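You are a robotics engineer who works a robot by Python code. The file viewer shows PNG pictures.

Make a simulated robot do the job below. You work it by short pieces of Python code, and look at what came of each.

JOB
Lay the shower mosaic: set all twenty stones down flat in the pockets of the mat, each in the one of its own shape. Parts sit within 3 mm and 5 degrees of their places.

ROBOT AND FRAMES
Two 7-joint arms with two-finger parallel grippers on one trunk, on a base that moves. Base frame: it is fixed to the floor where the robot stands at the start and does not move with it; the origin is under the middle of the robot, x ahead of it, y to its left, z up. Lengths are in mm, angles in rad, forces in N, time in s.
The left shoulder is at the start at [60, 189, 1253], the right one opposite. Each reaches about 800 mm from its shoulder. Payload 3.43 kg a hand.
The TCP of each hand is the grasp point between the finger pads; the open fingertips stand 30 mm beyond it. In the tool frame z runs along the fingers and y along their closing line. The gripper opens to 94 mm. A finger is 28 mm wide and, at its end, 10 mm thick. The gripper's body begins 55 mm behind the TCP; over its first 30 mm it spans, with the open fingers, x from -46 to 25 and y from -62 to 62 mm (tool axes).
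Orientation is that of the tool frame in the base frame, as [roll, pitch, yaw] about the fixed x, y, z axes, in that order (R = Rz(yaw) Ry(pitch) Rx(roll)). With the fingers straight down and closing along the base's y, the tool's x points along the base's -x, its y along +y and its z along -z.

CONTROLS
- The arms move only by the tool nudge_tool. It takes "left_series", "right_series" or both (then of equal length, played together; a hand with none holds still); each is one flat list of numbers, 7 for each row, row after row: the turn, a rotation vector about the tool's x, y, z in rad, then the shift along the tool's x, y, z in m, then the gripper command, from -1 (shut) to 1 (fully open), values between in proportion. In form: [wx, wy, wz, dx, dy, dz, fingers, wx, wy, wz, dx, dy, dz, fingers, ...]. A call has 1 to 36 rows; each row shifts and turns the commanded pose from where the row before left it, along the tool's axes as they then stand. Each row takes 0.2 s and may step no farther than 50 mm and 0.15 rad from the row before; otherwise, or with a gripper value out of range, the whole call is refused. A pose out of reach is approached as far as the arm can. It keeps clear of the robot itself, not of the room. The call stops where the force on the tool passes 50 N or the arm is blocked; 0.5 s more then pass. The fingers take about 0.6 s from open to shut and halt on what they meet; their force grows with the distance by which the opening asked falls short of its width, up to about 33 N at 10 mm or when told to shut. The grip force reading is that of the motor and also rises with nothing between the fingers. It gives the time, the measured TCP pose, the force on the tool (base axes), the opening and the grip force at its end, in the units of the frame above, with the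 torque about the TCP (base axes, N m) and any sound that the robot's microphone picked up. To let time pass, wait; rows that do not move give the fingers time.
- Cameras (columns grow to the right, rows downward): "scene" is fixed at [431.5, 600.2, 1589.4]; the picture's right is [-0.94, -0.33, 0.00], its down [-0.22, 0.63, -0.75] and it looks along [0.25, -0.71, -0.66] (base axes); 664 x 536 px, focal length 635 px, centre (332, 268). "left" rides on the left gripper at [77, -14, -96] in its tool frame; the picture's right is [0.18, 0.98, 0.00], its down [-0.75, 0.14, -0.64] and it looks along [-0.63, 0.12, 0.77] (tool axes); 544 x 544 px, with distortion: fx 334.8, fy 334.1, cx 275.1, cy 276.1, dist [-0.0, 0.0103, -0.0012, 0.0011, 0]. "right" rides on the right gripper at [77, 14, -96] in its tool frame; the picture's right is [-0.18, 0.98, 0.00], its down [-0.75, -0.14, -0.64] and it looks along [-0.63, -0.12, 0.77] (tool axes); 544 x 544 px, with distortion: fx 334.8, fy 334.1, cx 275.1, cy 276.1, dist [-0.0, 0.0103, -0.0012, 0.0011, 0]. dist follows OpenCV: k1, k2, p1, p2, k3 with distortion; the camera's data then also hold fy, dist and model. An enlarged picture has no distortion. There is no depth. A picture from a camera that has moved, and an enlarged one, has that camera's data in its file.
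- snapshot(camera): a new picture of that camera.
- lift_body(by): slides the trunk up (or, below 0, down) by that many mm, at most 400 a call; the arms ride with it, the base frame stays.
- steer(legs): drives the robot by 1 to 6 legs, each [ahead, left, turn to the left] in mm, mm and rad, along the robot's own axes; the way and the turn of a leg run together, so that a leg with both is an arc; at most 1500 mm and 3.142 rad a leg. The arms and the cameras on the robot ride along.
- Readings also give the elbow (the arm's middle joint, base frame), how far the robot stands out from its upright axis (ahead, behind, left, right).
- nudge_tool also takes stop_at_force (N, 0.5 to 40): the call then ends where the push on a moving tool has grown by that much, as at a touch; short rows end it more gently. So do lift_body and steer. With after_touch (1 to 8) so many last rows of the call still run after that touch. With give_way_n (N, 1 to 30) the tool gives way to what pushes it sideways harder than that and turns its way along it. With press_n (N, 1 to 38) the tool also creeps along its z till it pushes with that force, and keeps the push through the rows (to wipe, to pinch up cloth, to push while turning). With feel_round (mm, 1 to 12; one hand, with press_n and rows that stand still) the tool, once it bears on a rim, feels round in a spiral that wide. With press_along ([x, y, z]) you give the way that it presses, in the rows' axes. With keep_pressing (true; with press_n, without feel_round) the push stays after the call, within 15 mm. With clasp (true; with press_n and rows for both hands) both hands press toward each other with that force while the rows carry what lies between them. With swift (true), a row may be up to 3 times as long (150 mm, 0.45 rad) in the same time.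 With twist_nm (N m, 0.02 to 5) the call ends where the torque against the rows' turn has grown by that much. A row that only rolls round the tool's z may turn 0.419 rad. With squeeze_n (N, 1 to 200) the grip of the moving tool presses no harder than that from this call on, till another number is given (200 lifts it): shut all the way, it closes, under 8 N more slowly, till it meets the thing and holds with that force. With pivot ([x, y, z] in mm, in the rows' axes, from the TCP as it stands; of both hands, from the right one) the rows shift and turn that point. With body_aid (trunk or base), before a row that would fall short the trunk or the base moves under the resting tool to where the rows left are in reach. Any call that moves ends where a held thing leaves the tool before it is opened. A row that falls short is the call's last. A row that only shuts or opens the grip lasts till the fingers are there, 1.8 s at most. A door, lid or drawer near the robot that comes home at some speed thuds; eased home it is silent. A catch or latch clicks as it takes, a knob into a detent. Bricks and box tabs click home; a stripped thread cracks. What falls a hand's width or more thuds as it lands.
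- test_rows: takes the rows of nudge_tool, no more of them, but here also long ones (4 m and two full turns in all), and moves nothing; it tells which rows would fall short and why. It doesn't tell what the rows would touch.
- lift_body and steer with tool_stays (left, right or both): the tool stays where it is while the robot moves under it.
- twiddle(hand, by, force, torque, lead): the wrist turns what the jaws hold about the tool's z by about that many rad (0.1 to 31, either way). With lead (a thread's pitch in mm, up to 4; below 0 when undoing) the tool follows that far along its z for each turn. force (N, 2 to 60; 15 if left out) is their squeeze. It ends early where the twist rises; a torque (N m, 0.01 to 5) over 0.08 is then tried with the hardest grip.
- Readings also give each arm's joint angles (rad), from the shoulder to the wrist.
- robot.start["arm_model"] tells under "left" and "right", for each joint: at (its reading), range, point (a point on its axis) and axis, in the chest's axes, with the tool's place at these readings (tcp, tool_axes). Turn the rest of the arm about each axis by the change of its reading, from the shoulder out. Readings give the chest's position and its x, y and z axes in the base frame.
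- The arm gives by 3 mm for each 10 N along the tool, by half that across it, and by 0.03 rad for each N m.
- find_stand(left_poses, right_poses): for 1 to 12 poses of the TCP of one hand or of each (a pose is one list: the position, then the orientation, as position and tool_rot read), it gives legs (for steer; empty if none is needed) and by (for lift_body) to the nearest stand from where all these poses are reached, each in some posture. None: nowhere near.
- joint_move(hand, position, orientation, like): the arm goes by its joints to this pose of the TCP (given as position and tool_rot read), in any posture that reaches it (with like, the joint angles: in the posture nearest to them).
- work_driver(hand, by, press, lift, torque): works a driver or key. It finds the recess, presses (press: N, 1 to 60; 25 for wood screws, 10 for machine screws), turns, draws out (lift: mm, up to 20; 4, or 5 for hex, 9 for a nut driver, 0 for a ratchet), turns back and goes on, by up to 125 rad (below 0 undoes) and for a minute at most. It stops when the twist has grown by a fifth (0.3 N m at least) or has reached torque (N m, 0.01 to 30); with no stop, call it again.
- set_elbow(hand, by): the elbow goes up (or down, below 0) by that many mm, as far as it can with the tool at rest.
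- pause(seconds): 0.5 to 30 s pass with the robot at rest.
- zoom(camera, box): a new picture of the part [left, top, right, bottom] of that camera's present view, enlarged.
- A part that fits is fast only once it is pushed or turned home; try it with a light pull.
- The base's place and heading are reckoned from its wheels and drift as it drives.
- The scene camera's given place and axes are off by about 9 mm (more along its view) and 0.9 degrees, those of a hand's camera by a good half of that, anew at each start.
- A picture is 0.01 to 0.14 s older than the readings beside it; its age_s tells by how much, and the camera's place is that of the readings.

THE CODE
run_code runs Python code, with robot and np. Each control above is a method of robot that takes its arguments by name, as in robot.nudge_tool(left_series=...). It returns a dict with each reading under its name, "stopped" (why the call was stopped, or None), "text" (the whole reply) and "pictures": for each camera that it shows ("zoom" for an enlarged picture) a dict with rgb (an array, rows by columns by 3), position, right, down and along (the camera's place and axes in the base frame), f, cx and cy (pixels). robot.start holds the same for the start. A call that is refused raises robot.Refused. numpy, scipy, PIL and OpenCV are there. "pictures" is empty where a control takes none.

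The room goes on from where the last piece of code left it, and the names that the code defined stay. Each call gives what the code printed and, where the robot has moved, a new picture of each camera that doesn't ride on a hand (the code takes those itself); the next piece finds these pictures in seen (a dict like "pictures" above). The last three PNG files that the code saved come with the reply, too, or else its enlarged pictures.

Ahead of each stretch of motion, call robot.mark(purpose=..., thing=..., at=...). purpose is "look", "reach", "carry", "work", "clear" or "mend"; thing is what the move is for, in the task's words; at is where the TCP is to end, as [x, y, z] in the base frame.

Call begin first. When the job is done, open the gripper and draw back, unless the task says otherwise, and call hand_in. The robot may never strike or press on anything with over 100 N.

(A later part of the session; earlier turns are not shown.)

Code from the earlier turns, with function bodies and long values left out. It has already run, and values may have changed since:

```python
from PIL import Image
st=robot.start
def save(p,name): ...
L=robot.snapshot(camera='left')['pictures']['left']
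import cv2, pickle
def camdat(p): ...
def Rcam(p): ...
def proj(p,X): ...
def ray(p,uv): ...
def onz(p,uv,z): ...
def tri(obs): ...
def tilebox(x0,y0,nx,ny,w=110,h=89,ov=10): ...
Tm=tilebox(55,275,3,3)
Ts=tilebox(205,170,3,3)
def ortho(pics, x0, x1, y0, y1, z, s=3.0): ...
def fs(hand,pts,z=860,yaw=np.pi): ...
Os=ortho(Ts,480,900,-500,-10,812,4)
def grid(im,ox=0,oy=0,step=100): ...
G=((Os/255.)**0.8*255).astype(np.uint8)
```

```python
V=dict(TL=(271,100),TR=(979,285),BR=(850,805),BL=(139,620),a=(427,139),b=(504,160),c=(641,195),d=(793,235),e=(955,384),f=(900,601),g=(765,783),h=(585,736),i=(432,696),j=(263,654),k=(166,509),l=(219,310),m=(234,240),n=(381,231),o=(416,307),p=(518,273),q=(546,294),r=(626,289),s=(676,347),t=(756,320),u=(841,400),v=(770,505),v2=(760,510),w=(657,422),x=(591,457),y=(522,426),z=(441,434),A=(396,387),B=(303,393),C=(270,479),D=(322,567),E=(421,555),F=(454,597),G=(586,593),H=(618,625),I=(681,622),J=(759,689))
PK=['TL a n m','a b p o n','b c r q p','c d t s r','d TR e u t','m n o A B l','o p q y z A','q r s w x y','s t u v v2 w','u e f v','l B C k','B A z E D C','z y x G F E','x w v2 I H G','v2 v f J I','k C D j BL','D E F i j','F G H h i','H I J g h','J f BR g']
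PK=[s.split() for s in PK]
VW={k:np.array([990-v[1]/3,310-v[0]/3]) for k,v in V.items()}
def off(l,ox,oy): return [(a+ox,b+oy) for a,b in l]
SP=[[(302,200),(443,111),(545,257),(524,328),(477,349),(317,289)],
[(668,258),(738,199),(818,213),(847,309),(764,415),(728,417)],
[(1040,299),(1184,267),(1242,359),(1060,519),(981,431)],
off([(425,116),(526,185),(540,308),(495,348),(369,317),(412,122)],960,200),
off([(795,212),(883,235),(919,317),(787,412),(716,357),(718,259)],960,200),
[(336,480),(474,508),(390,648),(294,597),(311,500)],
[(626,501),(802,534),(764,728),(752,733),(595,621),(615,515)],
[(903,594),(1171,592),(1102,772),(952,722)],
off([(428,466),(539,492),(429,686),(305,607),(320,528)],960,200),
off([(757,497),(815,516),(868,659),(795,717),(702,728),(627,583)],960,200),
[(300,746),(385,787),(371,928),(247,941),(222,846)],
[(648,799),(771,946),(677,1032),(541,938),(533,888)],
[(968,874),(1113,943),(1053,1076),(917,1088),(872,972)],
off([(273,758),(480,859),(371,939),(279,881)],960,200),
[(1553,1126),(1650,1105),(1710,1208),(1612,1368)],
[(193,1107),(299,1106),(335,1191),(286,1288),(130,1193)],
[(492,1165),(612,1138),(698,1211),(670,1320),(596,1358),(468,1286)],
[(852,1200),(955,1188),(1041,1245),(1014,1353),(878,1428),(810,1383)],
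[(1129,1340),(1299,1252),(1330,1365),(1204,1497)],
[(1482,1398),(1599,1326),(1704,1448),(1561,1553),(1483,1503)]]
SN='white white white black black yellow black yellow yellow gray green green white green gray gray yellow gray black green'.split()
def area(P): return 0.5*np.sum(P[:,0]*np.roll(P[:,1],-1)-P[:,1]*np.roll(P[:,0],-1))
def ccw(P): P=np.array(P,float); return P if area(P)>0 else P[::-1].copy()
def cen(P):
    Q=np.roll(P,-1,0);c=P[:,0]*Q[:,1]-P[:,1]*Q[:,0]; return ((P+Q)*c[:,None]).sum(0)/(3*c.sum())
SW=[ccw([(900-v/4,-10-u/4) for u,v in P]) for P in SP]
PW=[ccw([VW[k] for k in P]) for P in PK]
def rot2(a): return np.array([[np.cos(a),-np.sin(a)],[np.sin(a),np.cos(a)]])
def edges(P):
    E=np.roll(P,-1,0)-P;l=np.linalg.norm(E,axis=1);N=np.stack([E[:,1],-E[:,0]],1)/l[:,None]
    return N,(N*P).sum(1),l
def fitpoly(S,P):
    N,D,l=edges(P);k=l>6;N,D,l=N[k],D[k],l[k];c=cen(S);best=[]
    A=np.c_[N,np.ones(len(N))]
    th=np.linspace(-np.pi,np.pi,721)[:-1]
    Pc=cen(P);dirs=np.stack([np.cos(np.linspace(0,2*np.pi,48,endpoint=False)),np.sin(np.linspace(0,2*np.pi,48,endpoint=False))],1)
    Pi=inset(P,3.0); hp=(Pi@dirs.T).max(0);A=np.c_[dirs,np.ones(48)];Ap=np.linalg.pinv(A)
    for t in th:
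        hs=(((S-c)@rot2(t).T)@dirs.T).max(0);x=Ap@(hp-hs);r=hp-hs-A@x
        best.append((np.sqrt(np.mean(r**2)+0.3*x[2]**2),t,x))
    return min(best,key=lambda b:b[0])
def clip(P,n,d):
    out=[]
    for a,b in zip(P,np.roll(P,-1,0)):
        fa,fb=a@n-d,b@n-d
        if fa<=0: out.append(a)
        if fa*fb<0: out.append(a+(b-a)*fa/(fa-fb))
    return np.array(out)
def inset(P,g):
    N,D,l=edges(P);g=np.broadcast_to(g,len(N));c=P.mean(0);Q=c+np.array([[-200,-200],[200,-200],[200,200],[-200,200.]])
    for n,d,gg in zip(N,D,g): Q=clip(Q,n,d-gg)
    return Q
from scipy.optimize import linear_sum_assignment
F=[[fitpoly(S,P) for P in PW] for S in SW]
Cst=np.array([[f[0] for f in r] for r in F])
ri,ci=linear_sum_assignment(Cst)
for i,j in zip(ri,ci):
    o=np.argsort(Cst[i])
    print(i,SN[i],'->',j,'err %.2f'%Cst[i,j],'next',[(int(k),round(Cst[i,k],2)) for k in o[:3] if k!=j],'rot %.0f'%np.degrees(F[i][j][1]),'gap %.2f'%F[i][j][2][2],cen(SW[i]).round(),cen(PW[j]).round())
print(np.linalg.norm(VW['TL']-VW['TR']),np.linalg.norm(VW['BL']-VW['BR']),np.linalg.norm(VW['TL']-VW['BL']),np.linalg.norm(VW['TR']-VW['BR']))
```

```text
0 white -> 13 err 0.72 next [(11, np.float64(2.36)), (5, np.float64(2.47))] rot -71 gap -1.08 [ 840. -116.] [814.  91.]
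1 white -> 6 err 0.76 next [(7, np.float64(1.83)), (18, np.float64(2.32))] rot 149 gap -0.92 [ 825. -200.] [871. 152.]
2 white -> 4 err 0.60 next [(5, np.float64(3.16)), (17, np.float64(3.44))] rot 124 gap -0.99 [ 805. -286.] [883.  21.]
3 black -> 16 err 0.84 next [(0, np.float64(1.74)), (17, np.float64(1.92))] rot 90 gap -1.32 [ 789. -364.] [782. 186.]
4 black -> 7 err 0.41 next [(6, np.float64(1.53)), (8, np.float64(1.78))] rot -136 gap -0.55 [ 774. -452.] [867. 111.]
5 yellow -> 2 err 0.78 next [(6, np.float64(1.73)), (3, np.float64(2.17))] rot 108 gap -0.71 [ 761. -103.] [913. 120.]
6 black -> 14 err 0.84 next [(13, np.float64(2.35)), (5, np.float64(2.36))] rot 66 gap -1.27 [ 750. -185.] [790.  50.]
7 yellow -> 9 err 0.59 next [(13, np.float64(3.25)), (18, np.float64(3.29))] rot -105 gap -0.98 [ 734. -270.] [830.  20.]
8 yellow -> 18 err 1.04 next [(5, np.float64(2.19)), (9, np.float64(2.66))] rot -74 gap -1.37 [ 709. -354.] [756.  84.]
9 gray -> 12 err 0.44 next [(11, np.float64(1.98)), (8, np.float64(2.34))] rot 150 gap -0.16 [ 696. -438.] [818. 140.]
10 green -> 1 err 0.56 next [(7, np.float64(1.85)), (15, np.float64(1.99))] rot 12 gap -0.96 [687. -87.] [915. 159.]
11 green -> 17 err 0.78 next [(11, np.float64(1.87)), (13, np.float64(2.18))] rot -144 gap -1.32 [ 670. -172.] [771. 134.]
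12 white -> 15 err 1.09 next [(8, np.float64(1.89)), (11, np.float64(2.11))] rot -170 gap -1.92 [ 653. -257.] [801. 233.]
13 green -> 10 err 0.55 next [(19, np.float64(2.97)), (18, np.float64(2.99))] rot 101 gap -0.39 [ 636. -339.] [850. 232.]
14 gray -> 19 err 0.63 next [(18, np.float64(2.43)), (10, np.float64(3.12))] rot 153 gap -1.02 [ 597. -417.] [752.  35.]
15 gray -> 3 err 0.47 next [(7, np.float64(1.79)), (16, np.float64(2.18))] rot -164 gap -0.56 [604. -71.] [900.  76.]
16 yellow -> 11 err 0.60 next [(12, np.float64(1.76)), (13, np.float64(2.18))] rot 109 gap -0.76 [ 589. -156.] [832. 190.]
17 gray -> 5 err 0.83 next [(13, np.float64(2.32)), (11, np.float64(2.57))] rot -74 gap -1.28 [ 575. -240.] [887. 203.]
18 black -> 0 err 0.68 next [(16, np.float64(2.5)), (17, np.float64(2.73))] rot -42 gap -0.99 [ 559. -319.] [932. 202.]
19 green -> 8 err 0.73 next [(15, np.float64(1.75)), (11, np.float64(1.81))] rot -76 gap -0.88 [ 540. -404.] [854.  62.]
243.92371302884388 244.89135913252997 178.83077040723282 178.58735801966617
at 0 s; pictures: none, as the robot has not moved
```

```python
M=[int(j) for j in ci]
a=robot.zoom(camera='scene',box=[150,375,215,428])['pictures']['zoom'];save(a,'a.png')
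b=robot.zoom(camera='scene',box=[135,455,200,508])['pictures']['zoom'];save(b,'b.png')
c=robot.zoom(camera='left',box=[200,290,290,380])['pictures']['zoom'];save(c,'c.png')
print(camdat(a),camdat(b),camdat(c))
```

```text
{'position': array([ 431.5,  600.2, 1589.4]), 'right': array([-0.9434, -0.3315,  0.    ]), 'down': array([-0.22  ,  0.626 , -0.7481]), 'along': array([ 0.248 , -0.7058, -0.6636]), 'f': 6418.3, 'cx': 1843.9, 'cy': -1082.1, 'age_s': 0.11} {'position': array([ 431.5,  600.2, 1589.4]), 'right': array([-0.9434, -0.3315,  0.    ]), 'down': array([-0.22  ,  0.626 , -0.7481]), 'along': array([ 0.248 , -0.7058, -0.6636]), 'f': 6418.3, 'cx': 1995.6, 'cy': -1891.2, 'age_s': 0.11} {'position': array([ 335.7,   16.6, 1206.7]), 'right': array([-0.1855,  0.9826,  0.0015]), 'down': array([0.7536, 0.1412, 0.6421]), 'along': array([ 0.6307,  0.1203, -0.7667]), 'f': 2015.0, 'cx': 453.6, 'cy': -83.9, 'age_s': 0.124}
at 0 s; pictures: a.png, b.png, c.png
```

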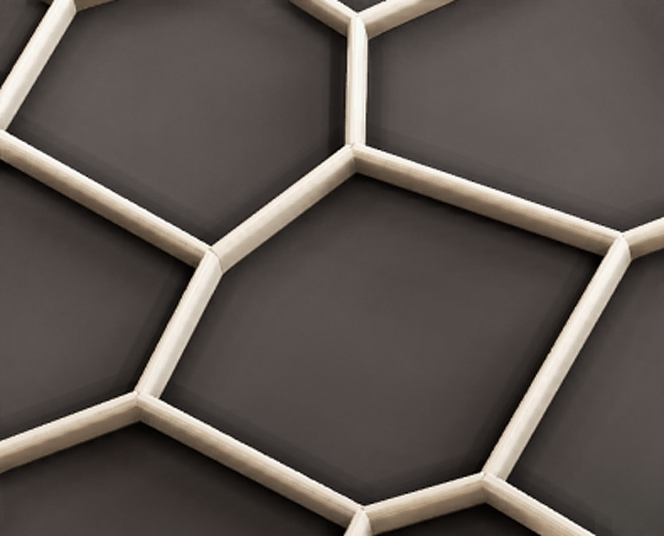

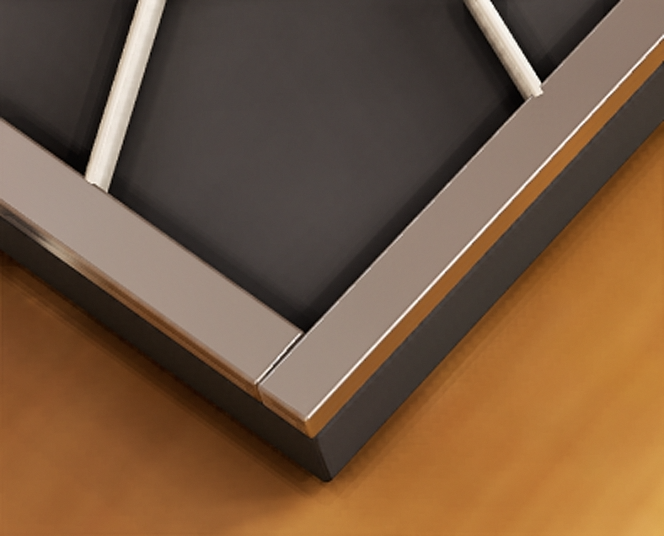

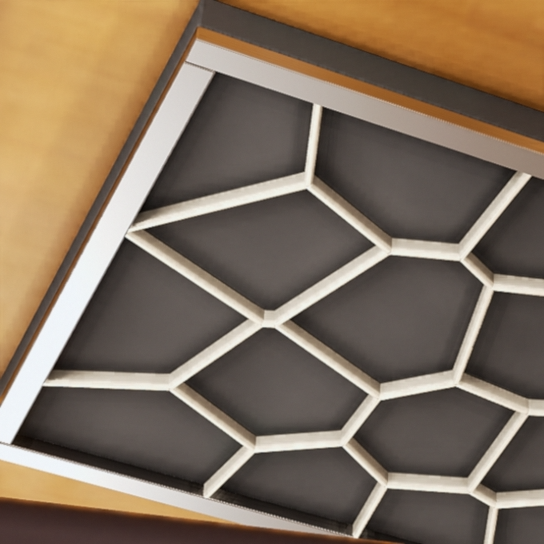

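```python
def height_between(p,uv_top,uv_bot,ztop):
    X=onz(p,np.array(uv_top,float),ztop)
    zs=np.linspace(0,30,301);P=proj(p,X-np.outer(zs,[0,0,1]));return zs[np.argmin(np.linalg.norm(P-uv_bot,axis=1))]
print(height_between(b,(308,420),(314,437),817),height_between(b,(308,420),(329,481),817))
print(height_between(c,(197,40),(198,29),817),height_between(c,(197,40),(204,0),817))
a=robot.zoom(camera='scene',box=[455,245,565,334])['pictures']['zoom'];save(a,'a.png')
b2=robot.zoom(camera='right',box=[350,170,500,320])['pictures']['zoom'];save(b2,'b.png')
c2=robot.zoom(camera='right',box=[80,210,230,360])['pictures']['zoom'];save(c2,'c.png')
Fa,Fb,Fc=a,b2,c2
```

```text
4.3 15.700000000000001
4.2 15.9
at 0 s; pictures: a.png, b.png, c.png
```

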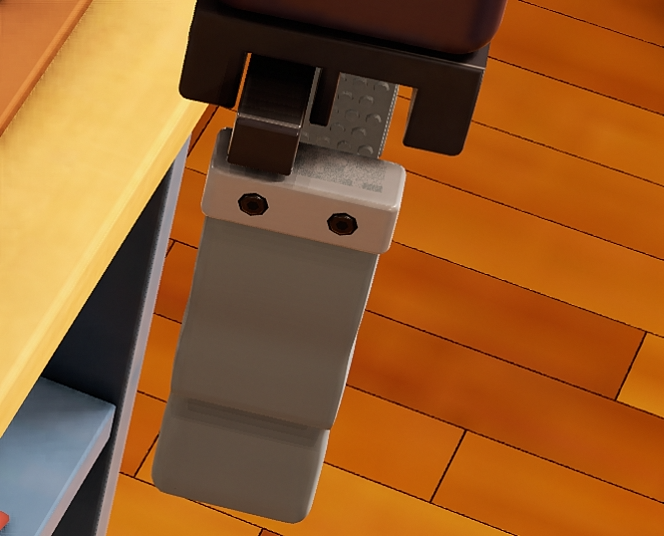

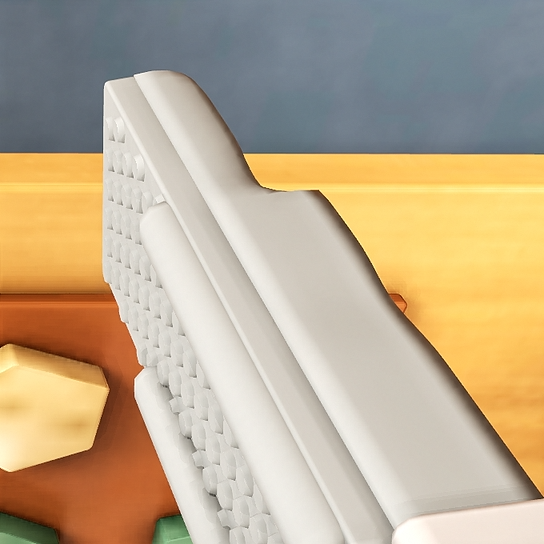

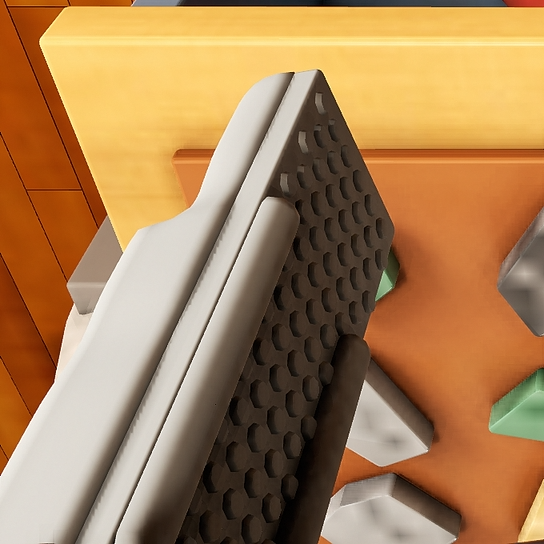

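```python
from scipy.spatial.transform import Rotation as Rot
def Rrpy(r): return Rot.from_euler('xyz',r).as_matrix()
Rl=Rrpy(st['left_tool_rot']);pl=np.array(st['left_position'])
print((L['position']-pl)@Rl, Rcam(L)@Rl)
F1=robot.zoom(camera='left',box=[95,165,195,265])['pictures']['zoom']
F2=robot.zoom(camera='left',box=[360,210,460,310])['pictures']['zoom']
for Fz,nm in((F1,'a.png'),(F2,'b.png')):
    im=cv2.resize(Fz['rgb'],None,fx=2,fy=2,interpolation=cv2.INTER_CUBIC)
    for s in(-1,1):
        P=np.array([[14,47*s,0],[14,47*s,30],[-14,47*s,30],[-14,47*s,0]])@Rl.T+pl
        uv=proj(Fz,P);print(uv.round(1).tolist())
        cv2.polylines(im,[(uv*2+0.5).round().astype(np.int32)],False,(255,0,0),1)
    Image.fromarray(im).save(nm)
print(camdat(F1),camdat(F2))
```

```text
[ 77.3208384  -14.33328653 -98.1000247 ] [[ 0.18393099  0.98293478 -0.00293311]
 [-0.75312483  0.13900915 -0.64302367]
 [-0.63164261  0.12048098  0.76584068]]
[[258.6, 277.8], [380.7, 72.2], [388.7, 386.6], [284.7, 620.0]]
[[1696.2, 501.8], [1581.8, 276.8], [1459.1, 547.2], [1538.9, 788.1]]
[[-1180.2, 33.0], [-1058.0, -172.7], [-1050.0, 141.9], [-1154.0, 375.5]]
[[258.6, 257.2], [144.1, 32.1], [21.2, 302.7], [101.2, 543.8]]
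{'position': array([ 335.7,   16.6, 1206.7]), 'right': array([-0.1855,  0.9826,  0.0015]), 'down': array([0.7536, 0.1412, 0.6421]), 'along': array([ 0.6307,  0.1203, -0.7667]), 'f': 1818.0, 'cx': 978.7, 'cy': 603.7, 'age_s': 0.124} {'position': array([ 335.7,   16.6, 1206.7]), 'right': array([-0.1855,  0.9826,  0.0015]), 'down': array([0.7536, 0.1412, 0.6421]), 'along': array([ 0.6307,  0.1203, -0.7667]), 'f': 1819.5, 'cx': -459.5, 'cy': 359.2, 'age_s': 0.124}
at 0 s; pictures: a.png, b.png
```

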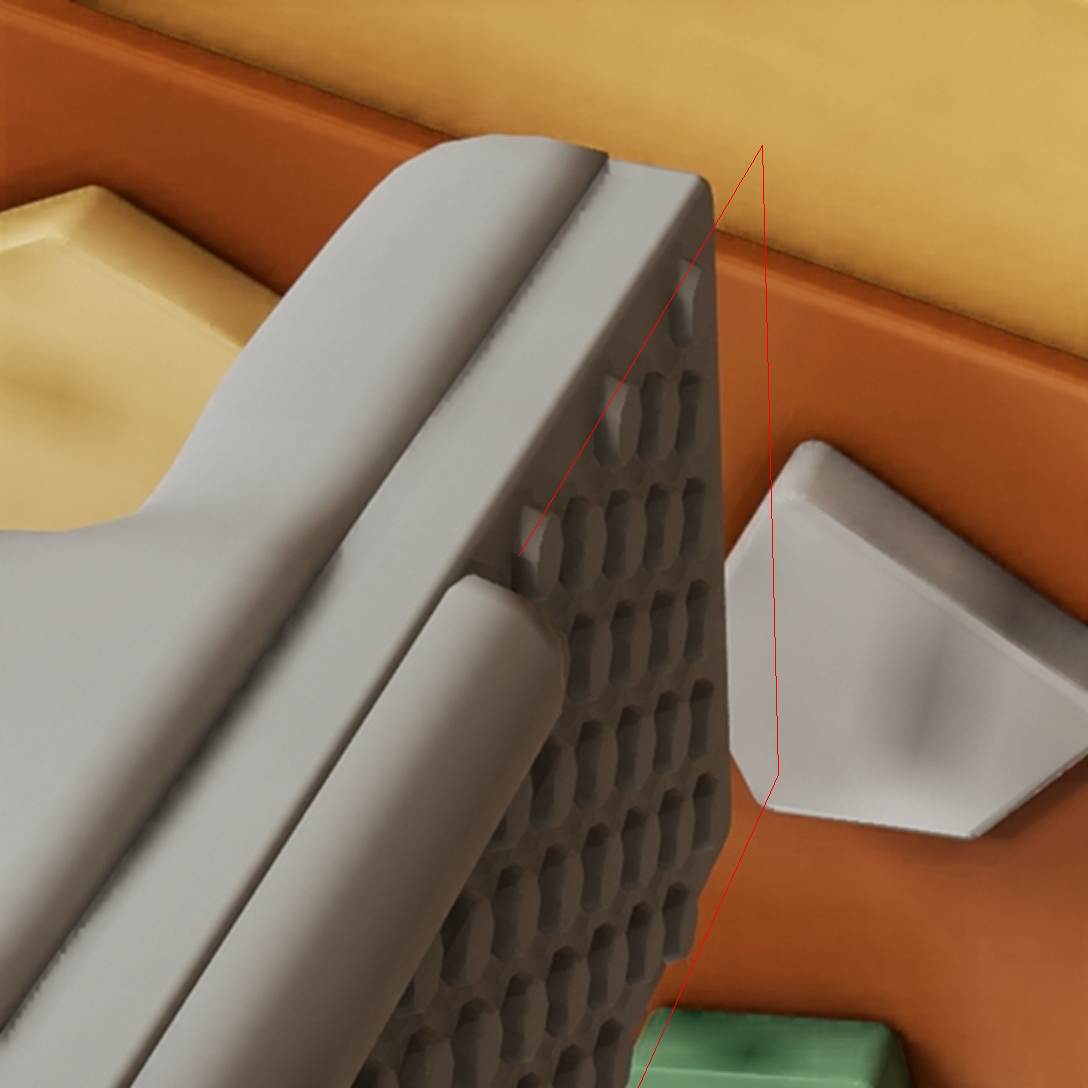

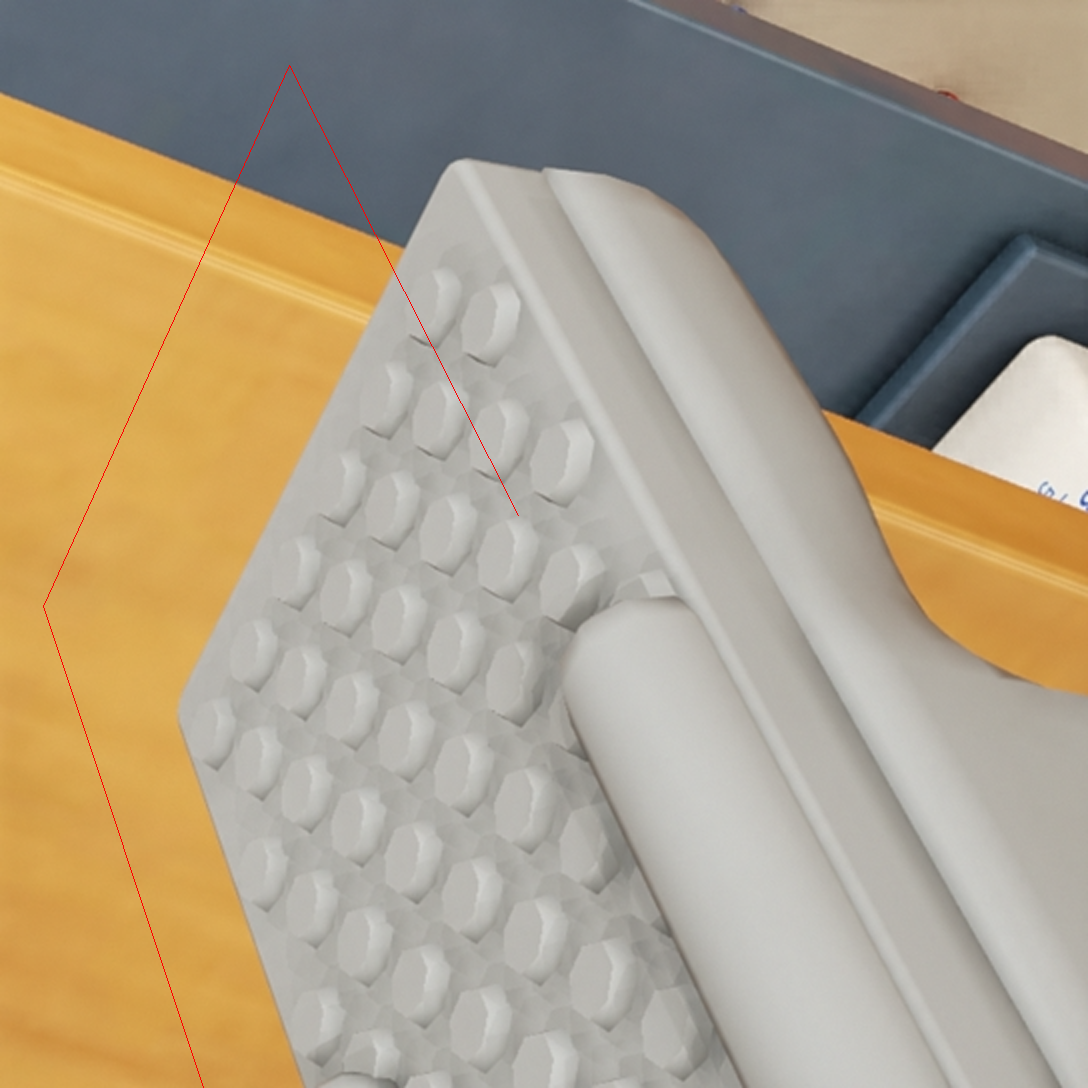

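```python
from scipy.ndimage import map_coordinates, gaussian_filter1d
from scipy.optimize import least_squares
keys=list(V); kidx={k:i for i,k in enumerate(keys)}
ec={}
for P in PK:
    for a_,b_ in zip(P,P[1:]+P[:1]): ec.setdefault(frozenset((a_,b_)),[]).append((a_,b_))
RIBS=[v[0] for v in ec.values() if len(v)==2]
print(len(RIBS))
def prof(img,uv,nrm,ts):
    P=uv[:,None,:]+nrm[:,None,:]*ts[None,:,None]
    if img.ndim==2: return map_coordinates(img,[P[...,1],P[...,0]],order=1,mode='nearest')
    return np.stack([map_coordinates(img[...,c],[P[...,1],P[...,0]],order=1,mode='nearest') for c in range(img.shape[2])],-1)
# look at rib profiles: band width against viewing angle
rows=[]
def ribband(p,A,B,zf,rng=4.5):
    # measures the band of a rib on the plane z=zf, across the rib, in mm
    e=(B-A);l=np.linalg.norm(e);e=e/l;n=np.array([-e[1],e[0]])
    ss=np.arange(4,l-4,0.5); us=np.arange(-7,7,0.05)
    if len(ss)<4: return None
    X=A+ss[:,None,None]*e+us[None,:,None]*n
    uv=proj(p,np.dstack([X,np.full(X.shape[:2],zf)]));h,w=p['rgb'].shape[:2]
    ok=((uv>2)&(uv<[w-3,h-3])).all((1,2))
    if ok.sum()<12: return None
    g=p['rgb'].astype(float).mean(2)
    I=map_coordinates(g,[uv[ok][...,1],uv[ok][...,0]],order=1).mean(0)
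    d=np.gradient(gaussian_filter1d(I,2))
    mid=A+ss[ok].mean()*e
    return us[np.argmax(d)],us[np.argmin(d)],(p['position'][:2]-mid)@n/(p['position'][2]-zf),us,I
import matplotlib
print('mpl ok')
```

```text
43
Traceback (most recent call last):
  File "code14", line 29, in <module>
    import matplotlib
ModuleNotFoundError: No module named 'matplotlib'
at 0 s; pictures: none, as the robot has not moved
```

```python
rows=[]
for a_,b_ in RIBS:
    for p in Tm:
        r=ribband(p,VW[a_],VW[b_],813)
        if r: rows.append((abs(r[2]),r[1]-r[0]))
rows=np.array(sorted(rows));print(rows.round(2).tolist())
```

```text
[[0.01, 2.45], [0.01, 2.1], [0.16, 3.0], [0.17, 3.05], [0.2, 3.2], [0.27, 2.45], [0.28, 3.45], [0.3, 3.6], [0.3, 3.6], [0.33, 3.6], [0.33, 3.65], [0.36, 3.8], [0.38, 3.85], [0.39, 1.45], [0.41, 1.45], [0.41, 4.0], [0.41, 4.0], [0.42, 3.95], [0.44, 4.1], [0.45, 4.05], [0.45, 4.2], [0.47, 4.15], [0.48, 4.15], [0.48, 4.2], [0.49, 2.4], [0.49, 1.5], [0.5, 1.35], [0.52, 4.35], [0.54, 4.4], [0.55, 4.45], [0.59, 4.55], [0.59, 4.55], [0.61, 4.75], [0.67, 2.55], [0.68, 5.05], [0.68, 5.1], [0.73, 1.3], [0.73, 2.6], [0.73, 5.2], [0.73, 5.15], [0.75, 2.7], [0.75, 5.3], [0.77, 5.3], [0.78, 5.35], [0.78, 5.35], [0.78, 5.4], [0.82, 5.5], [0.82, 5.55], [0.84, 5.55], [0.88, 5.75], [0.88, 5.75], [0.9, 5.85]]
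at 0 s; pictures: none, as the robot has not moved
```

```python
src='''
def withpose(p,Rw,pos):
    q=dict(p);q['right'],q['down'],q['along']=Rw;q['position']=np.array(pos,float);return q
def gray(p):
    if '_g' not in p: p['_g']=p['rgb'].astype(np.float32).mean(2)
    return p['_g']
def inside(p,uv,m=3):
    h,w=p['rgb'].shape[:2];return ((uv>m)&(uv<[w-1-m,h-1-m])).all(-1)
def strip(p,A,B,z,us,end=3.0,seg=4.0,color=False,vis=None):
    """profiles across the line A-B (plane z), averaged over pieces of length seg; normal = right of A->B"""
    e=B-A;l=np.linalg.norm(e);e=e/l;n=np.array([e[1],-e[0]])
    if l-2*end<1.5: return None
    k=max(1,int(round((l-2*end)/seg)));sub=8
    ss=end+(np.arange(k*sub)+0.5)*(l-2*end)/(k*sub)
    X=A+ss[:,None,None]*e+us[None,:,None]*n
    X3=np.dstack([X,np.full(X.shape[:2],float(z))])
    cz=(X3[:,0]-p['position'])@np.asarray(p['along'])
    if (cz<10).any(): return None
    uv=proj(p,X3);ok=inside(p,uv).all(1)
    if not ok.any(): return None
    if vis is not None:
        ok&=vis(X3[:,[0,len(us)//2,-1]].reshape(-1,3)).reshape(-1,3).all(1)
    ok=ok.reshape(k,sub).all(1)
    if not ok.any(): return None
    uv=uv.astype(np.float32)
    I=cv2.remap(p['rgb'].astype(np.float32) if color else gray(p),uv[...,0],uv[...,1],cv2.INTER_LINEAR)
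    I=I.reshape((k,sub)+I.shape[1:]).mean(1)[ok]
    C=A+ss.reshape(k,sub).mean(1)[ok][:,None]*e
    return C,n,I
def ribobs(p,A,B,zf,rng=2.0,vis=None):
    mid=(A+B)/2;e=(B-A)/np.linalg.norm(B-A);n=np.array([e[1],-e[0]])
    s=abs((p['position'][:2]-mid)@n/(p['position'][2]-zf-2));w=2.4+3.85*s
    du=0.05;us=np.arange(-(w/2+rng+0.7),w/2+rng+0.7,du)
    r=strip(p,A,B,zf+2,us,end=3.5+1.5*s,vis=vis)
    if r is None: return []
    C,n,I=r;out=[]
    for c,i in zip(C,I):
        d=np.gradient(gaussian_filter1d(i,3));k=int(round(w/du))
        up=np.maximum(d[:-k],0);dn=np.maximum(-d[k:],0)
        sc=np.sqrt(gaussian_filter1d(up,3)*gaussian_filter1d(dn,3));j=np.argmax(sc)
        if j<8 or j+k>len(i)-9: continue
        ins=i[j+6:j+k-6].mean();o=max(i[j-8],i[j+k+8])
        if ins-o<35: continue
        j0=j-6+np.argmax(d[j-6:j+7]);j1=j+k-6+np.argmin(d[j+k-6:j+k+7])
        if abs((j1-j0)*du-w)>0.45: continue
        x=c+n*(us[j0]+us[j1])/2
        out.append(proj(p,np.array([x[0],x[1],zf+2])))
    return out
def stepobs(p,A,B,z,rng=1.5,sign=0,vis=None,thr=18,end=3.0,seg=4.0):
    du=0.05;us=np.arange(-rng-0.6,rng+0.6,du)
    r=strip(p,A,B,z,us,end=end,seg=seg,color=True,vis=vis)
    if r is None: return []
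    C,n,I=r;out=[]
    for c,i in zip(C,I):
        d=np.gradient(gaussian_filter1d(i,3,axis=0),axis=0)
        m=np.linalg.norm(d,axis=1) if sign==0 else sign*d.mean(1)
        j=8+np.argmax(m[8:-8])
        if j<=8 or j>=len(m)-9: continue
        if np.linalg.norm(i[j+8]-i[j-8])<thr: continue
        x=c+n*us[j];out.append(proj(p,np.array([x[0],x[1],z])))
    return out
def linedist(X,A,B):
    e=B-A;e=e/np.linalg.norm(e,axis=-1,keepdims=True);return (X[...,0]-A[...,0])*e[...,1]-(X[...,1]-A[...,1])*e[...,0]
'''
exec(src)
ZF=813.
FR=[('TL','BL'),('BL','BR'),('BR','TR'),('TR','TL')]
print(area(np.array([VW[a] for a,b in FR])))
side={'a':3,'b':3,'c':3,'d':3,'e':2,'f':2,'g':1,'h':1,'i':1,'j':1,'k':0,'l':0,'m':0}
def measure_mat(pics,VW,zf,rng=2.0,vis=None):
    obs=[]
    for ip,p in enumerate(pics):
        for a_,b_ in RIBS:
            for uv in ribobs(p,VW[a_],VW[b_],zf,rng,vis): obs.append((ip,a_,b_,2.0,uv))
        for a_,b_ in FR:
            for uv in stepobs(p,VW[a_],VW[b_],zf+4,min(rng,1.5),sign=1,vis=vis,seg=6): obs.append((ip,a_,b_,4.0,uv))
    return obs
for it in range(3):
    obs=measure_mat(Tm,VW,ZF)
    X=np.array([onz(Tm[o[0]],o[4],ZF+o[3])[:2] for o in obs])
    ia=np.array([kidx[o[1]] for o in obs]);ib=np.array([kidx[o[2]] for o in obs])
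    x0=np.array([VW[k] for k in keys])
    def res(x):
        P=x.reshape(-1,2);r=[linedist(X,P[ia],P[ib]),0.05*(P-x0).ravel()]
        r.append([5*linedist(P[kidx[k]],P[kidx[FR[s][0]]],P[kidx[FR[s][1]]]) for k,s in side.items()])
        return np.concatenate(r)
    sol=least_squares(res,x0.ravel(),loss='soft_l1',f_scale=0.1)
    P=sol.x.reshape(-1,2);VW={k:P[i] for i,k in enumerate(keys)}
    r=res(sol.x)[:len(obs)];print(len(obs),np.median(abs(r)),np.std(r),abs(P-x0).max())
cs=np.array([VW[a] for a,b in FR]);E=np.roll(cs,-1,0)-cs
print(np.linalg.norm(E,axis=1),np.degrees(np.arctan2(E[:,1],E[:,0])))
print({(a,b):sum(1 for o in obs if o[1:3]==(a,b)) for a,b in RIBS+FR})
im=ortho(Tm,690,990,-50,310,815,3)
for a_,b_ in RIBS+FR:
    q=[(int(round((310-VW[k][1])*3*16)),int(round((990-VW[k][0])*3*16))) for k in(a_,b_)]
    cv2.line(im,q[0],q[1],(255,0,0),1,cv2.LINE_AA,4)
Image.fromarray(im).save('a.png')
```

```text
43675.83333333332
444 0.030210702013581336 0.0718956041959673 1.7434979313218264
444 0.03440909091682465 0.09135504374373155 0.08008035510779621
444 0.03051697867685288 0.08985600197241955 0.04596727758519137
[179.63334332 244.63223735 179.36242017 244.73091328] [ 165.77100069 -104.57576151  -14.25994952   75.36094295]
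{('a', 'n'): 6, ('n', 'm'): 11, ('b', 'p'): 7, ('p', 'o'): 7, ('o', 'n'): 5, ('c', 'r'): 6, ('r', 'q'): 5, ('q', 'p'): 1, ('d', 't'): 6, ('t', 's'): 7, ('s', 'r'): 5, ('e', 'u'): 7, ('u', 't'): 7, ('o', 'A'): 5, ('A', 'B'): 5, ('B', 'l'): 8, ('q', 'y'): 10, ('y', 'z'): 4, ('z', 'A'): 4, ('s', 'w'): 4, ('w', 'x'): 4, ('x', 'y'): 4, ('u', 'v'): 13, ('v', 'v2'): 0, ('v2', 'w'): 9, ('f', 'v'): 14, ('B', 'C'): 6, ('C', 'k'): 7, ('z', 'E'): 8, ('E', 'D'): 8, ('D', 'C'): 8, ('x', 'G'): 9, ('G', 'F'): 9, ('F', 'E'): 2, ('v2', 'I'): 10, ('I', 'H'): 3, ('H', 'G'): 2, ('f', 'J'): 16, ('J', 'I'): 6, ('D', 'j'): 7, ('F', 'i'): 7, ('H', 'h'): 8, ('J', 'g'): 8, ('TL', 'BL'): 34, ('BL', 'BR'): 43, ('BR', 'TR'): 35, ('TR', 'TL'): 44}
at 0 s; pictures: a.png
```

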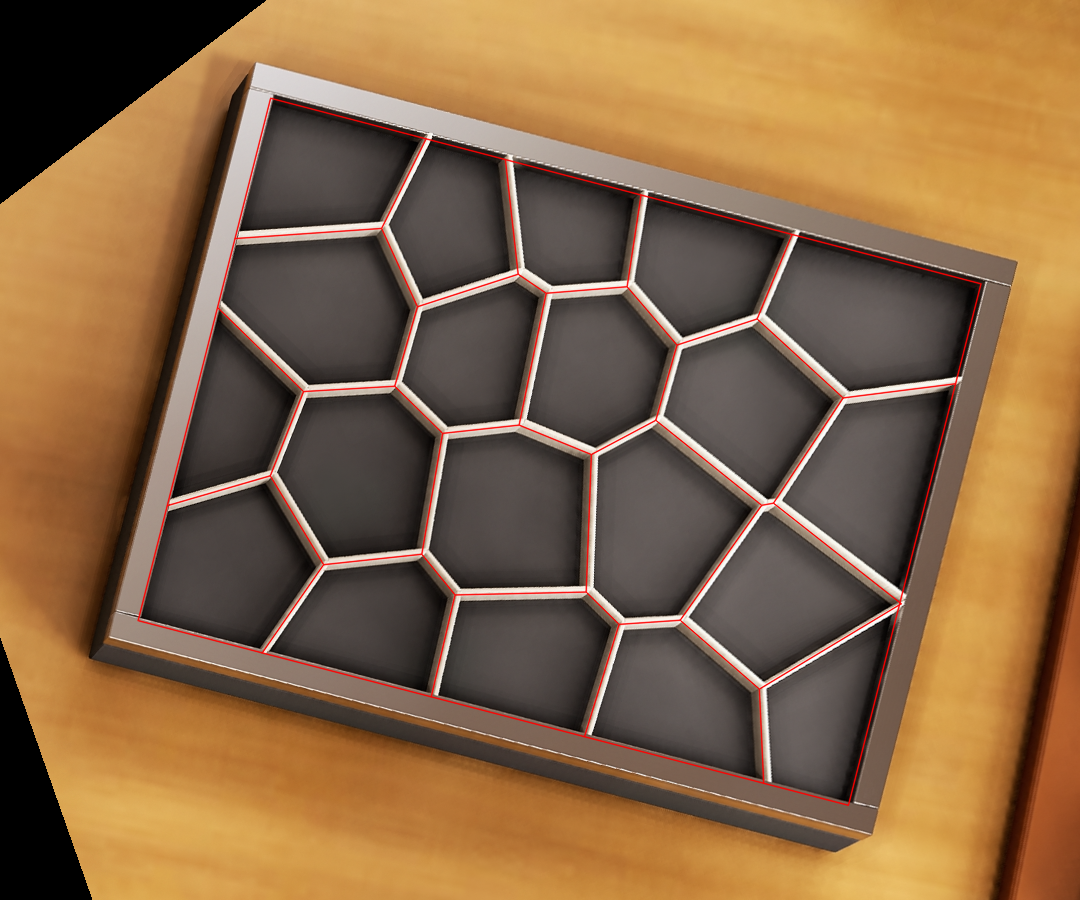

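```python
src2='''
def pocket_lines(j,VM):
    P=PK[j];pts=np.array([VM[k] for k in P])
    if area(pts)<0: P=P[::-1];pts=pts[::-1]
    N,D,l=edges(pts)
    isf=np.array([len(ec[frozenset((a,b))])==1 for a,b in zip(P,P[1:]+P[:1])])
    return pts,N,D,l,isf
def stone_poly(j,VM,gr,gf):
    pts,N,D,l,isf=pocket_lines(j,VM)
    Q=inset(pts,np.where(isf,gf,gr));c=cen(pts)
    k=np.linalg.norm(np.roll(Q,-1,0)-Q,axis=1)>1e-6
    return Q[k]-c
def place2(Q,pose): return Q@rot2(pose[2]).T+np.asarray(pose[:2])
def bev(s,r): s=np.abs(s);return r*(1+s-np.sqrt(1+s*s))
def sil_obs(p,Q,zt,T=12.,rb=0.8,rng=1.5,vis=None,thr=18,seg=3.0):
    N,D,l=edges(Q);out=[]
    for k in range(len(Q)):
        A,B=Q[k],Q[(k+1)%len(Q)]
        if l[k]<7: continue
        s=(p['position'][:2]@N[k]-D[k])/(p['position'][2]-zt)
        z=zt-T if s>0 else zt;o=-N[k]*bev(s,rb)
        for uv in stepobs(p,A+o,B+o,z,rng,vis=vis,thr=thr,end=2.5,seg=seg): out.append((N[k],s>0,s,uv))
    return out
'''
exec(src2)
ZT=812.;gr,gf,T,rb=2.4,1.2,12.,0.8
pose=[np.r_[0,0,0.] for i in range(20)]
for i in range(20):
    j=M[i];_,t,x=F[i][j]
    # pocket = R(t)(S-c)+x  ->  stone pose of pocket-centred model
    cP=cen(pocket_lines(j,VW)[0]);cs_=cen(SW[i])
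    pose[i]=np.r_[cs_+rot2(-t)@(cen(PW[j])-x[:2]),-t]
for it in range(4):
    O=[]
    for i in range(20):
        Q0=stone_poly(M[i],VW,gr,gf);Q=place2(Q0,pose[i])
        pts,N0,D0,l0,isf=pocket_lines(M[i],VW);D0=D0-N0@cen(pts)
        for p in Ts:
            for n,bot,s,uv in sil_obs(p,Q,ZT,T,rb,rng=2.0 if it<2 else 1.2):
                k=np.argmax(N0@rot2(pose[i][2]).T@n)
                O.append((i,*N0[k],D0[k],isf[k],bot,s,*onz(p,uv,ZT)[:2],*((onz(p,uv,ZT-1)-onz(p,uv,ZT))[:2]),k))
    O=np.array(O,float);ii=O[:,0].astype(int)
    def res(x):
        P=x[:60].reshape(20,3);g_r,g_f,T_=x[60:63]
        X=O[:,7:9]+O[:,9:11]*(O[:,5]*T_)[:,None]-P[ii,:2];c,s=np.cos(P[ii,2]),np.sin(P[ii,2])
        n=np.stack([c*O[:,1]-s*O[:,2],s*O[:,1]+c*O[:,2]],1)
        return (X*n).sum(1)-(O[:,3]-np.where(O[:,4],g_f,g_r)-bev(O[:,6],rb))
    sol=least_squares(res,np.r_[np.ravel(pose),gr,gf,T],loss='soft_l1',f_scale=0.1)
    pose=list(sol.x[:60].reshape(20,3));gr,gf,T=sol.x[60:];r=res(sol.x)
    print(len(O),np.median(abs(r)),gr,gf,T)
for i in range(20):
    print(i,M[i],[ (int(k),round(float(np.median(r[(ii==i)&(O[:,11]==k)])),2)) for k in np.unique(O[ii==i,11])])
im=ortho(Ts,490,890,-490,-50,812,2.6)
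for i in range(20):
    Q=place2(stone_poly(M[i],VW,gr,gf),pose[i])
    cv2.polylines(im,[(np.stack([(-50-Q[:,1]),(890-Q[:,0])],1)*2.6*16).round().astype(np.int32)],True,(0,0,255),1,cv2.LINE_AA,4)
Image.fromarray(im).save('a.png')
```

```text
982 0.08829840409903156 1.6985337303354495 1.1033742118715875 12.537204085921555
1024 0.09697934547549636 1.708347131032937 1.0948220823171848 12.573844599578058
1026 0.09622935891911943 1.7081969881751256 1.0707379020401382 12.568191863616722
1021 0.09778078534410994 1.705417155146215 1.0572203448752884 12.557869867850593
0 13 [(0, 0.24), (1, 0.14), (2, 0.04), (3, 0.06), (4, 0.06), (5, 0.05)]
1 6 [(0, 0.0), (1, -0.08), (2, 0.2), (3, 0.25), (4, -0.1), (5, 0.11)]
2 4 [(0, -0.07), (1, -0.04), (2, -0.12), (3, -0.01), (4, -0.33)]
3 16 [(0, 0.08), (1, 0.2), (2, 0.25), (3, 0.15), (4, 0.08)]
4 7 [(0, -0.07), (1, -0.15), (2, -0.2), (3, -0.17), (4, -0.1), (5, -0.15)]
5 2 [(0, 0.06), (1, -0.16), (2, -0.11), (3, -0.1), (4, -0.11)]
6 14 [(0, 0.3), (1, -0.19), (2, -0.04), (4, -0.17)]
7 9 [(0, -0.5), (1, -0.05), (2, -0.45), (3, -0.1)]
8 18 [(0, 0.2), (1, -0.28), (2, 0.27), (3, 0.7), (4, -0.1)]
9 12 [(0, -0.25), (1, 0.0), (2, -0.05), (3, 0.02), (4, -0.11), (5, -0.0)]
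10 1 [(1, -0.0), (2, 0.04), (3, -0.07), (4, 0.06)]
11 17 [(0, 0.1), (1, 0.11), (3, 0.31), (4, 0.04)]
12 15 [(0, 0.05), (1, 0.2), (2, -0.01), (3, 0.2), (4, 0.04)]
13 10 [(0, -0.08), (1, 0.44), (2, -0.15), (3, -0.0)]
14 19 [(1, 0.03), (3, 0.0)]
15 3 [(0, -0.0), (1, -0.61), (2, 0.05), (3, -0.06), (4, -0.05)]
16 11 [(0, 0.15), (1, -0.04), (2, -0.09), (3, 0.17), (4, -0.1), (5, -0.1)]
17 5 [(0, 0.15), (1, 0.05), (2, 0.02), (3, 0.29), (4, 0.1), (5, -0.01)]
18 0 [(0, -0.07), (1, 0.02), (3, 0.01)]
19 8 [(0, 0.05), (2, 0.01), (3, 0.11), (4, 0.1), (5, -0.05)]
at 0 s; pictures: a.png
```

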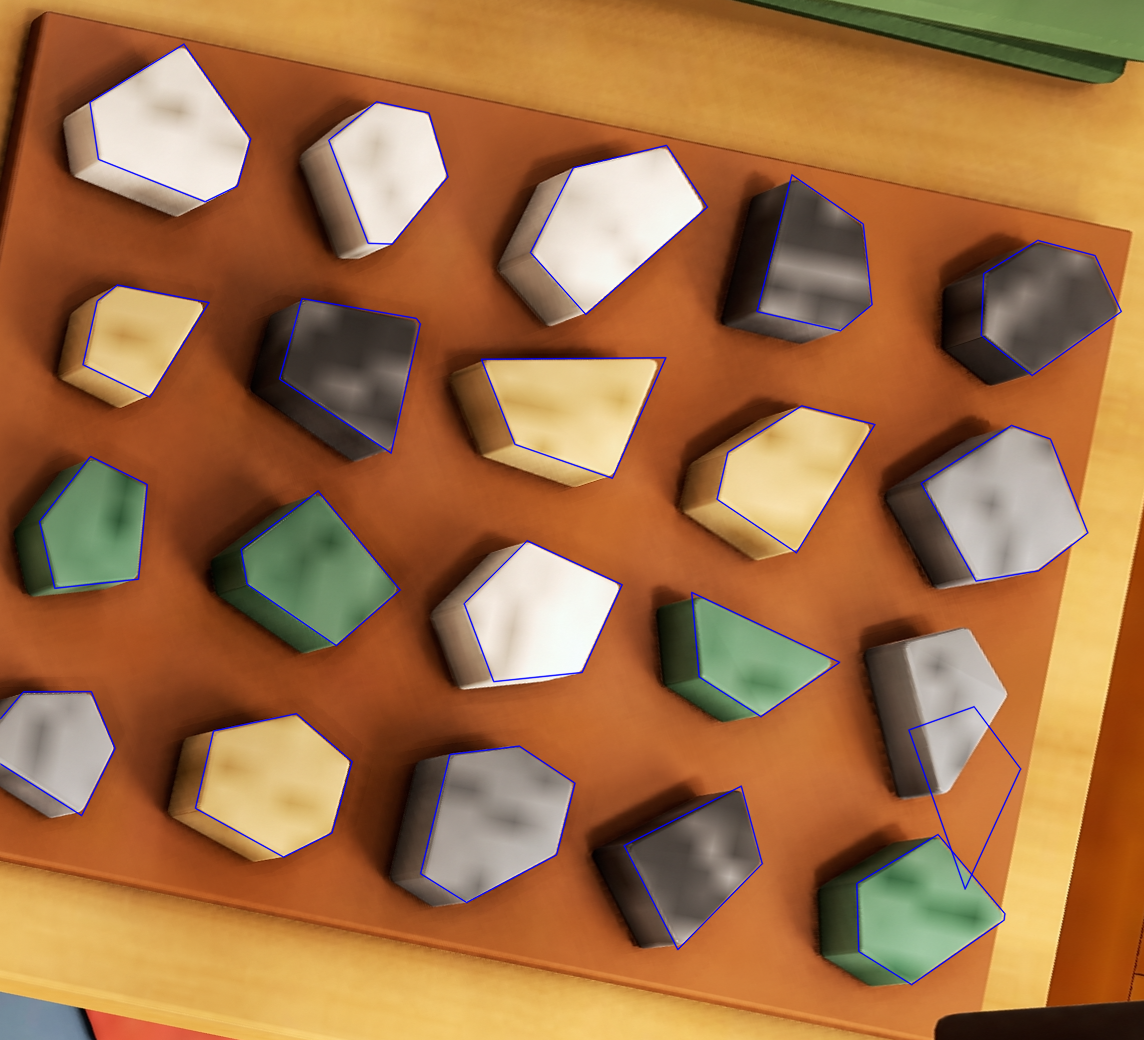

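```python
SW[14]=SW[14]+[25,0]
_,t,x=F[14][19]; pose[14]=np.r_[cen(SW[14])+rot2(-t)@(cen(PW[19])-x[:2]),-t]
def fit_stone(pics,Q0,ps,zt,T=12.,rngs=(2.5,1.5,1.0),vis=None,freez=False,rb=0.8,thr=18):
    ps=np.array(ps,float);N0,D0,l0=edges(Q0);dz=0.
    for rng in rngs:
        O=[]
        for p in pics:
            for n,bot,s,uv in sil_obs(p,place2(Q0,ps),zt+dz,T,rb,rng=rng,vis=vis,thr=thr):
                k=np.argmax(N0@rot2(ps[2]).T@n);z=zt-T*bot
                O.append((k,s,*onz(p,uv,z)[:2],*((onz(p,uv,z+1)-onz(p,uv,z))[:2])))
        if len(O)<6: return None
        O=np.array(O);k=O[:,0].astype(int);p0=ps.copy()
        def res(x):
            X=O[:,2:4]+O[:,4:6]*x[3]-x[:2]
            return np.r_[(X*(N0[k]@rot2(x[2]).T)).sum(1)-(D0[k]-bev(O[:,1],rb)),0.02*(x[:2]-p0[:2]),0.4*(x[2]-p0[2]),(0.01 if freez else 100)*x[3]]
        s=least_squares(res,np.r_[ps,dz],loss='cauchy',f_scale=0.15 if rng<2 else 0.5);ps=s.x[:3];dz=s.x[3]
    r=res(s.x)[:len(O)]
    return dict(pose=ps,dz=dz,n=len(O),mad=np.median(abs(r)),per=[(int(a),int((k==a).sum()),round(float(np.median(r[k==a])),2)) for a in np.unique(k)])
f=fit_stone(Ts,stone_poly(19,VW,gr,gf),pose[14],ZT,T);print(f);pose[14]=f['pose']
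SQ=[stone_poly(M[i],VW,1.9,1.2) for i in range(20)]
PC=[cen(pocket_lines(M[i],VW)[0]) for i in range(20)]
def sep(A,B):
    d=-1e9
    for P,Q in((A,B),(B,A)):
        N,D,l=edges(P);d=max(d,((Q@N.T).min(0)-D).max())
    return d
def finger_polys(g,ex):
    c,n,w=g['c'],g['n'],g['w'];t=np.array([-n[1],n[0]]);out=[]
    for s in(1,-1):
        out.append(ccw([c+s*n*y+t*x for x,y in((-14,w/2),(14,w/2),(14,w/2+10+ex),(-14,w/2+10+ex))]))
    return out
def grasps(Q):
    N,D,l=edges(Q);out=[];cm=cen(Q)
    for k in range(len(Q)):
        if l[k]<12: continue
        n=N[k];t=np.array([-n[1],n[0]]);e0,e1=sorted([Q[k]@t,Q[(k+1)%len(Q)]@t])
        h=Q@n;m=np.argmin(h);w=D[k]-h[m]
        # angle of the far side's edges to the pad, and the far vertex's sharpness
        a1=np.arccos(np.clip(-N[m]@n,-1,1));a0=np.arccos(np.clip(-N[m-1]@n,-1,1))
        for t0 in np.arange(-12,12.1,2)+cm@t:
            far=clip(clip(Q,t,t0+13),-t,-(t0-13));mm=np.argmin(far@n);tv=far[mm]@t;ww=D[k]-far[mm]@n
            onv=abs(ww-w)<1e-6
            lo,hi=max(e0+1,t0-13),min(e1-1,t0+13)
            marg=min(tv-lo,hi-tv,t0+13-tv,tv-t0+13)
            if not onv or marg<4.0 or w>66: continue
            out.append(dict(k=k,n=n,c=n*(D[k]-w/2)+t*t0,w=w,marg=marg,off=abs(tv-cm@t),toff=abs(t0-cm@t),vang=np.degrees(a0+a1),amin=np.degrees(min(a0,a1))))
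    return out
GR=[]
for i in range(20):
    gs=grasps(SQ[i]);ok=[]
    for g in gs:
        fp=[place2(f_,pose[i]) for f_ in finger_polys(g,5.5)]
        g['tray']=min(sep(f_,place2(SQ[m],pose[m])) for f_ in fp for m in range(20) if m!=i)
        g['trayblock']={m for m in range(20) if m!=i and min(sep(f_,place2(SQ[m],pose[m])) for f_ in fp)<3}
        fp=[f_+PC[i] for f_ in finger_polys(g,3.0)]
        g['block']={m for m in range(20) if m!=i and min(sep(f_,SQ[m]+PC[m]) for f_ in fp)<1.5}
        ok.append(g)
    GR.append(ok)
    best={}
    for g in ok:
        if g['k'] not in best or g['marg']-0.3*g['toff']>best[g['k']]['marg']-0.3*best[g['k']]['toff']: best[g['k']]=g
    print(i,[(k,'w%.0f m%.0f off%.0f va%.0f am%.0f tr%.0f'%(g['w'],g['marg'],g['off'],g['vang'],g['amin'],g['tray']),len(g['block'])) for k,g in best.items()])
```

```text
{'pose': array([ 621.49775678, -417.57964261,   -2.65579767]), 'dz': np.float64(-4.499210363117506e-06), 'n': 44, 'mad': np.float64(0.0684769762757389), 'per': [(0, 7, -0.07), (1, 21, -0.03), (2, 16, -0.05)]}
0 [(2, 'w52 m12 off7 va60 am27 tr29', 3), (3, 'w57 m10 off10 va48 am6 tr24', 4), (5, 'w53 m13 off8 va87 am33 tr26', 4)]
1 [(0, 'w53 m7 off2 va67 am10 tr10', 6), (4, 'w44 m12 off7 va72 am12 tr10', 3)]
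2 [(3, 'w45 m13 off2 va50 am22 tr18', 2)]
3 [(0, 'w42 m12 off10 va57 am21 tr15', 2), (4, 'w50 m13 off8 va91 am22 tr20', 2)]
4 [(0, 'w52 m8 off1 va54 am27 tr21', 4), (1, 'w50 m10 off2 va74 am23 tr6', 5), (3, 'w53 m10 off2 va79 am27 tr27', 4), (4, 'w51 m8 off4 va50 am23 tr6', 4), (5, 'w42 m7 off12 va56 am4 tr12', 3)]
5 [(3, 'w36 m12 off3 va39 am19 tr22', 2), (4, 'w40 m13 off8 va84 am15 tr12', 2)]
6 [(1, 'w48 m12 off11 va45 am21 tr9', 4), (2, 'w48 m13 off12 va72 am3 tr15', 3)]
7 [(0, 'w64 m13 off2 va111 am45 tr9', 2), (1, 'w46 m11 off14 va85 am20 tr2', 3), (2, 'w66 m9 off4 va114 am45 tr22', 4)]
8 [(0, 'w42 m13 off6 va45 am18 tr18', 2), (1, 'w55 m11 off10 va93 am20 tr13', 3)]
9 [(0, 'w61 m6 off2 va70 am29 tr1', 5), (1, 'w52 m13 off4 va28 am5 tr16', 3), (2, 'w51 m8 off14 va49 am8 tr15', 3)]
10 [(1, 'w49 m12 off1 va78 am33 tr11', 2), (2, 'w40 m13 off0 va51 am18 tr23', 3), (3, 'w51 m9 off4 va83 am33 tr15', 3), (4, 'w43 m5 off5 va79 am33 tr16', 4)]
11 [(0, 'w44 m9 off13 va46 am16 tr13', 2), (1, 'w51 m5 off12 va76 am4 tr21', 3)]
12 [(0, 'w54 m10 off5 va75 am31 tr4', 2), (1, 'w50 m12 off4 va60 am21 tr14', 2), (2, 'w59 m13 off0 va90 am44 tr8', 1), (3, 'w52 m13 off2 va70 am31 tr11', 2), (4, 'w52 m4 off8 va66 am21 tr10', 2)]
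13 [(2, 'w54 m4 off5 va120 am60 tr11', 3), (3, 'w31 m12 off13 va67 am7 tr12', 2)]
14 [(1, 'w35 m12 off3 va62 am17 tr14', 2)]
15 [(2, 'w47 m5 off14 va96 am14 tr19', 2), (3, 'w42 m12 off1 va67 am33 tr21', 2), (4, 'w48 m4 off15 va98 am14 tr21', 2)]
16 [(0, 'w53 m13 off2 va55 am14 tr21', 3), (2, 'w50 m12 off5 va53 am12 tr15', 3)]
17 [(0, 'w53 m12 off3 va69 am21 tr15', 3), (5, 'w61 m5 off7 va41 am2 tr10', 3)]
18 [(0, 'w42 m10 off15 va90 am19 tr6', 1), (1, 'w49 m9 off14 va90 am12 tr6', 1)]
19 [(2, 'w52 m13 off4 va56 am18 tr9', 3), (4, 'w56 m12 off2 va46 am8 tr21', 4)]
at 0 s; pictures: none, as the robot has not moved
```

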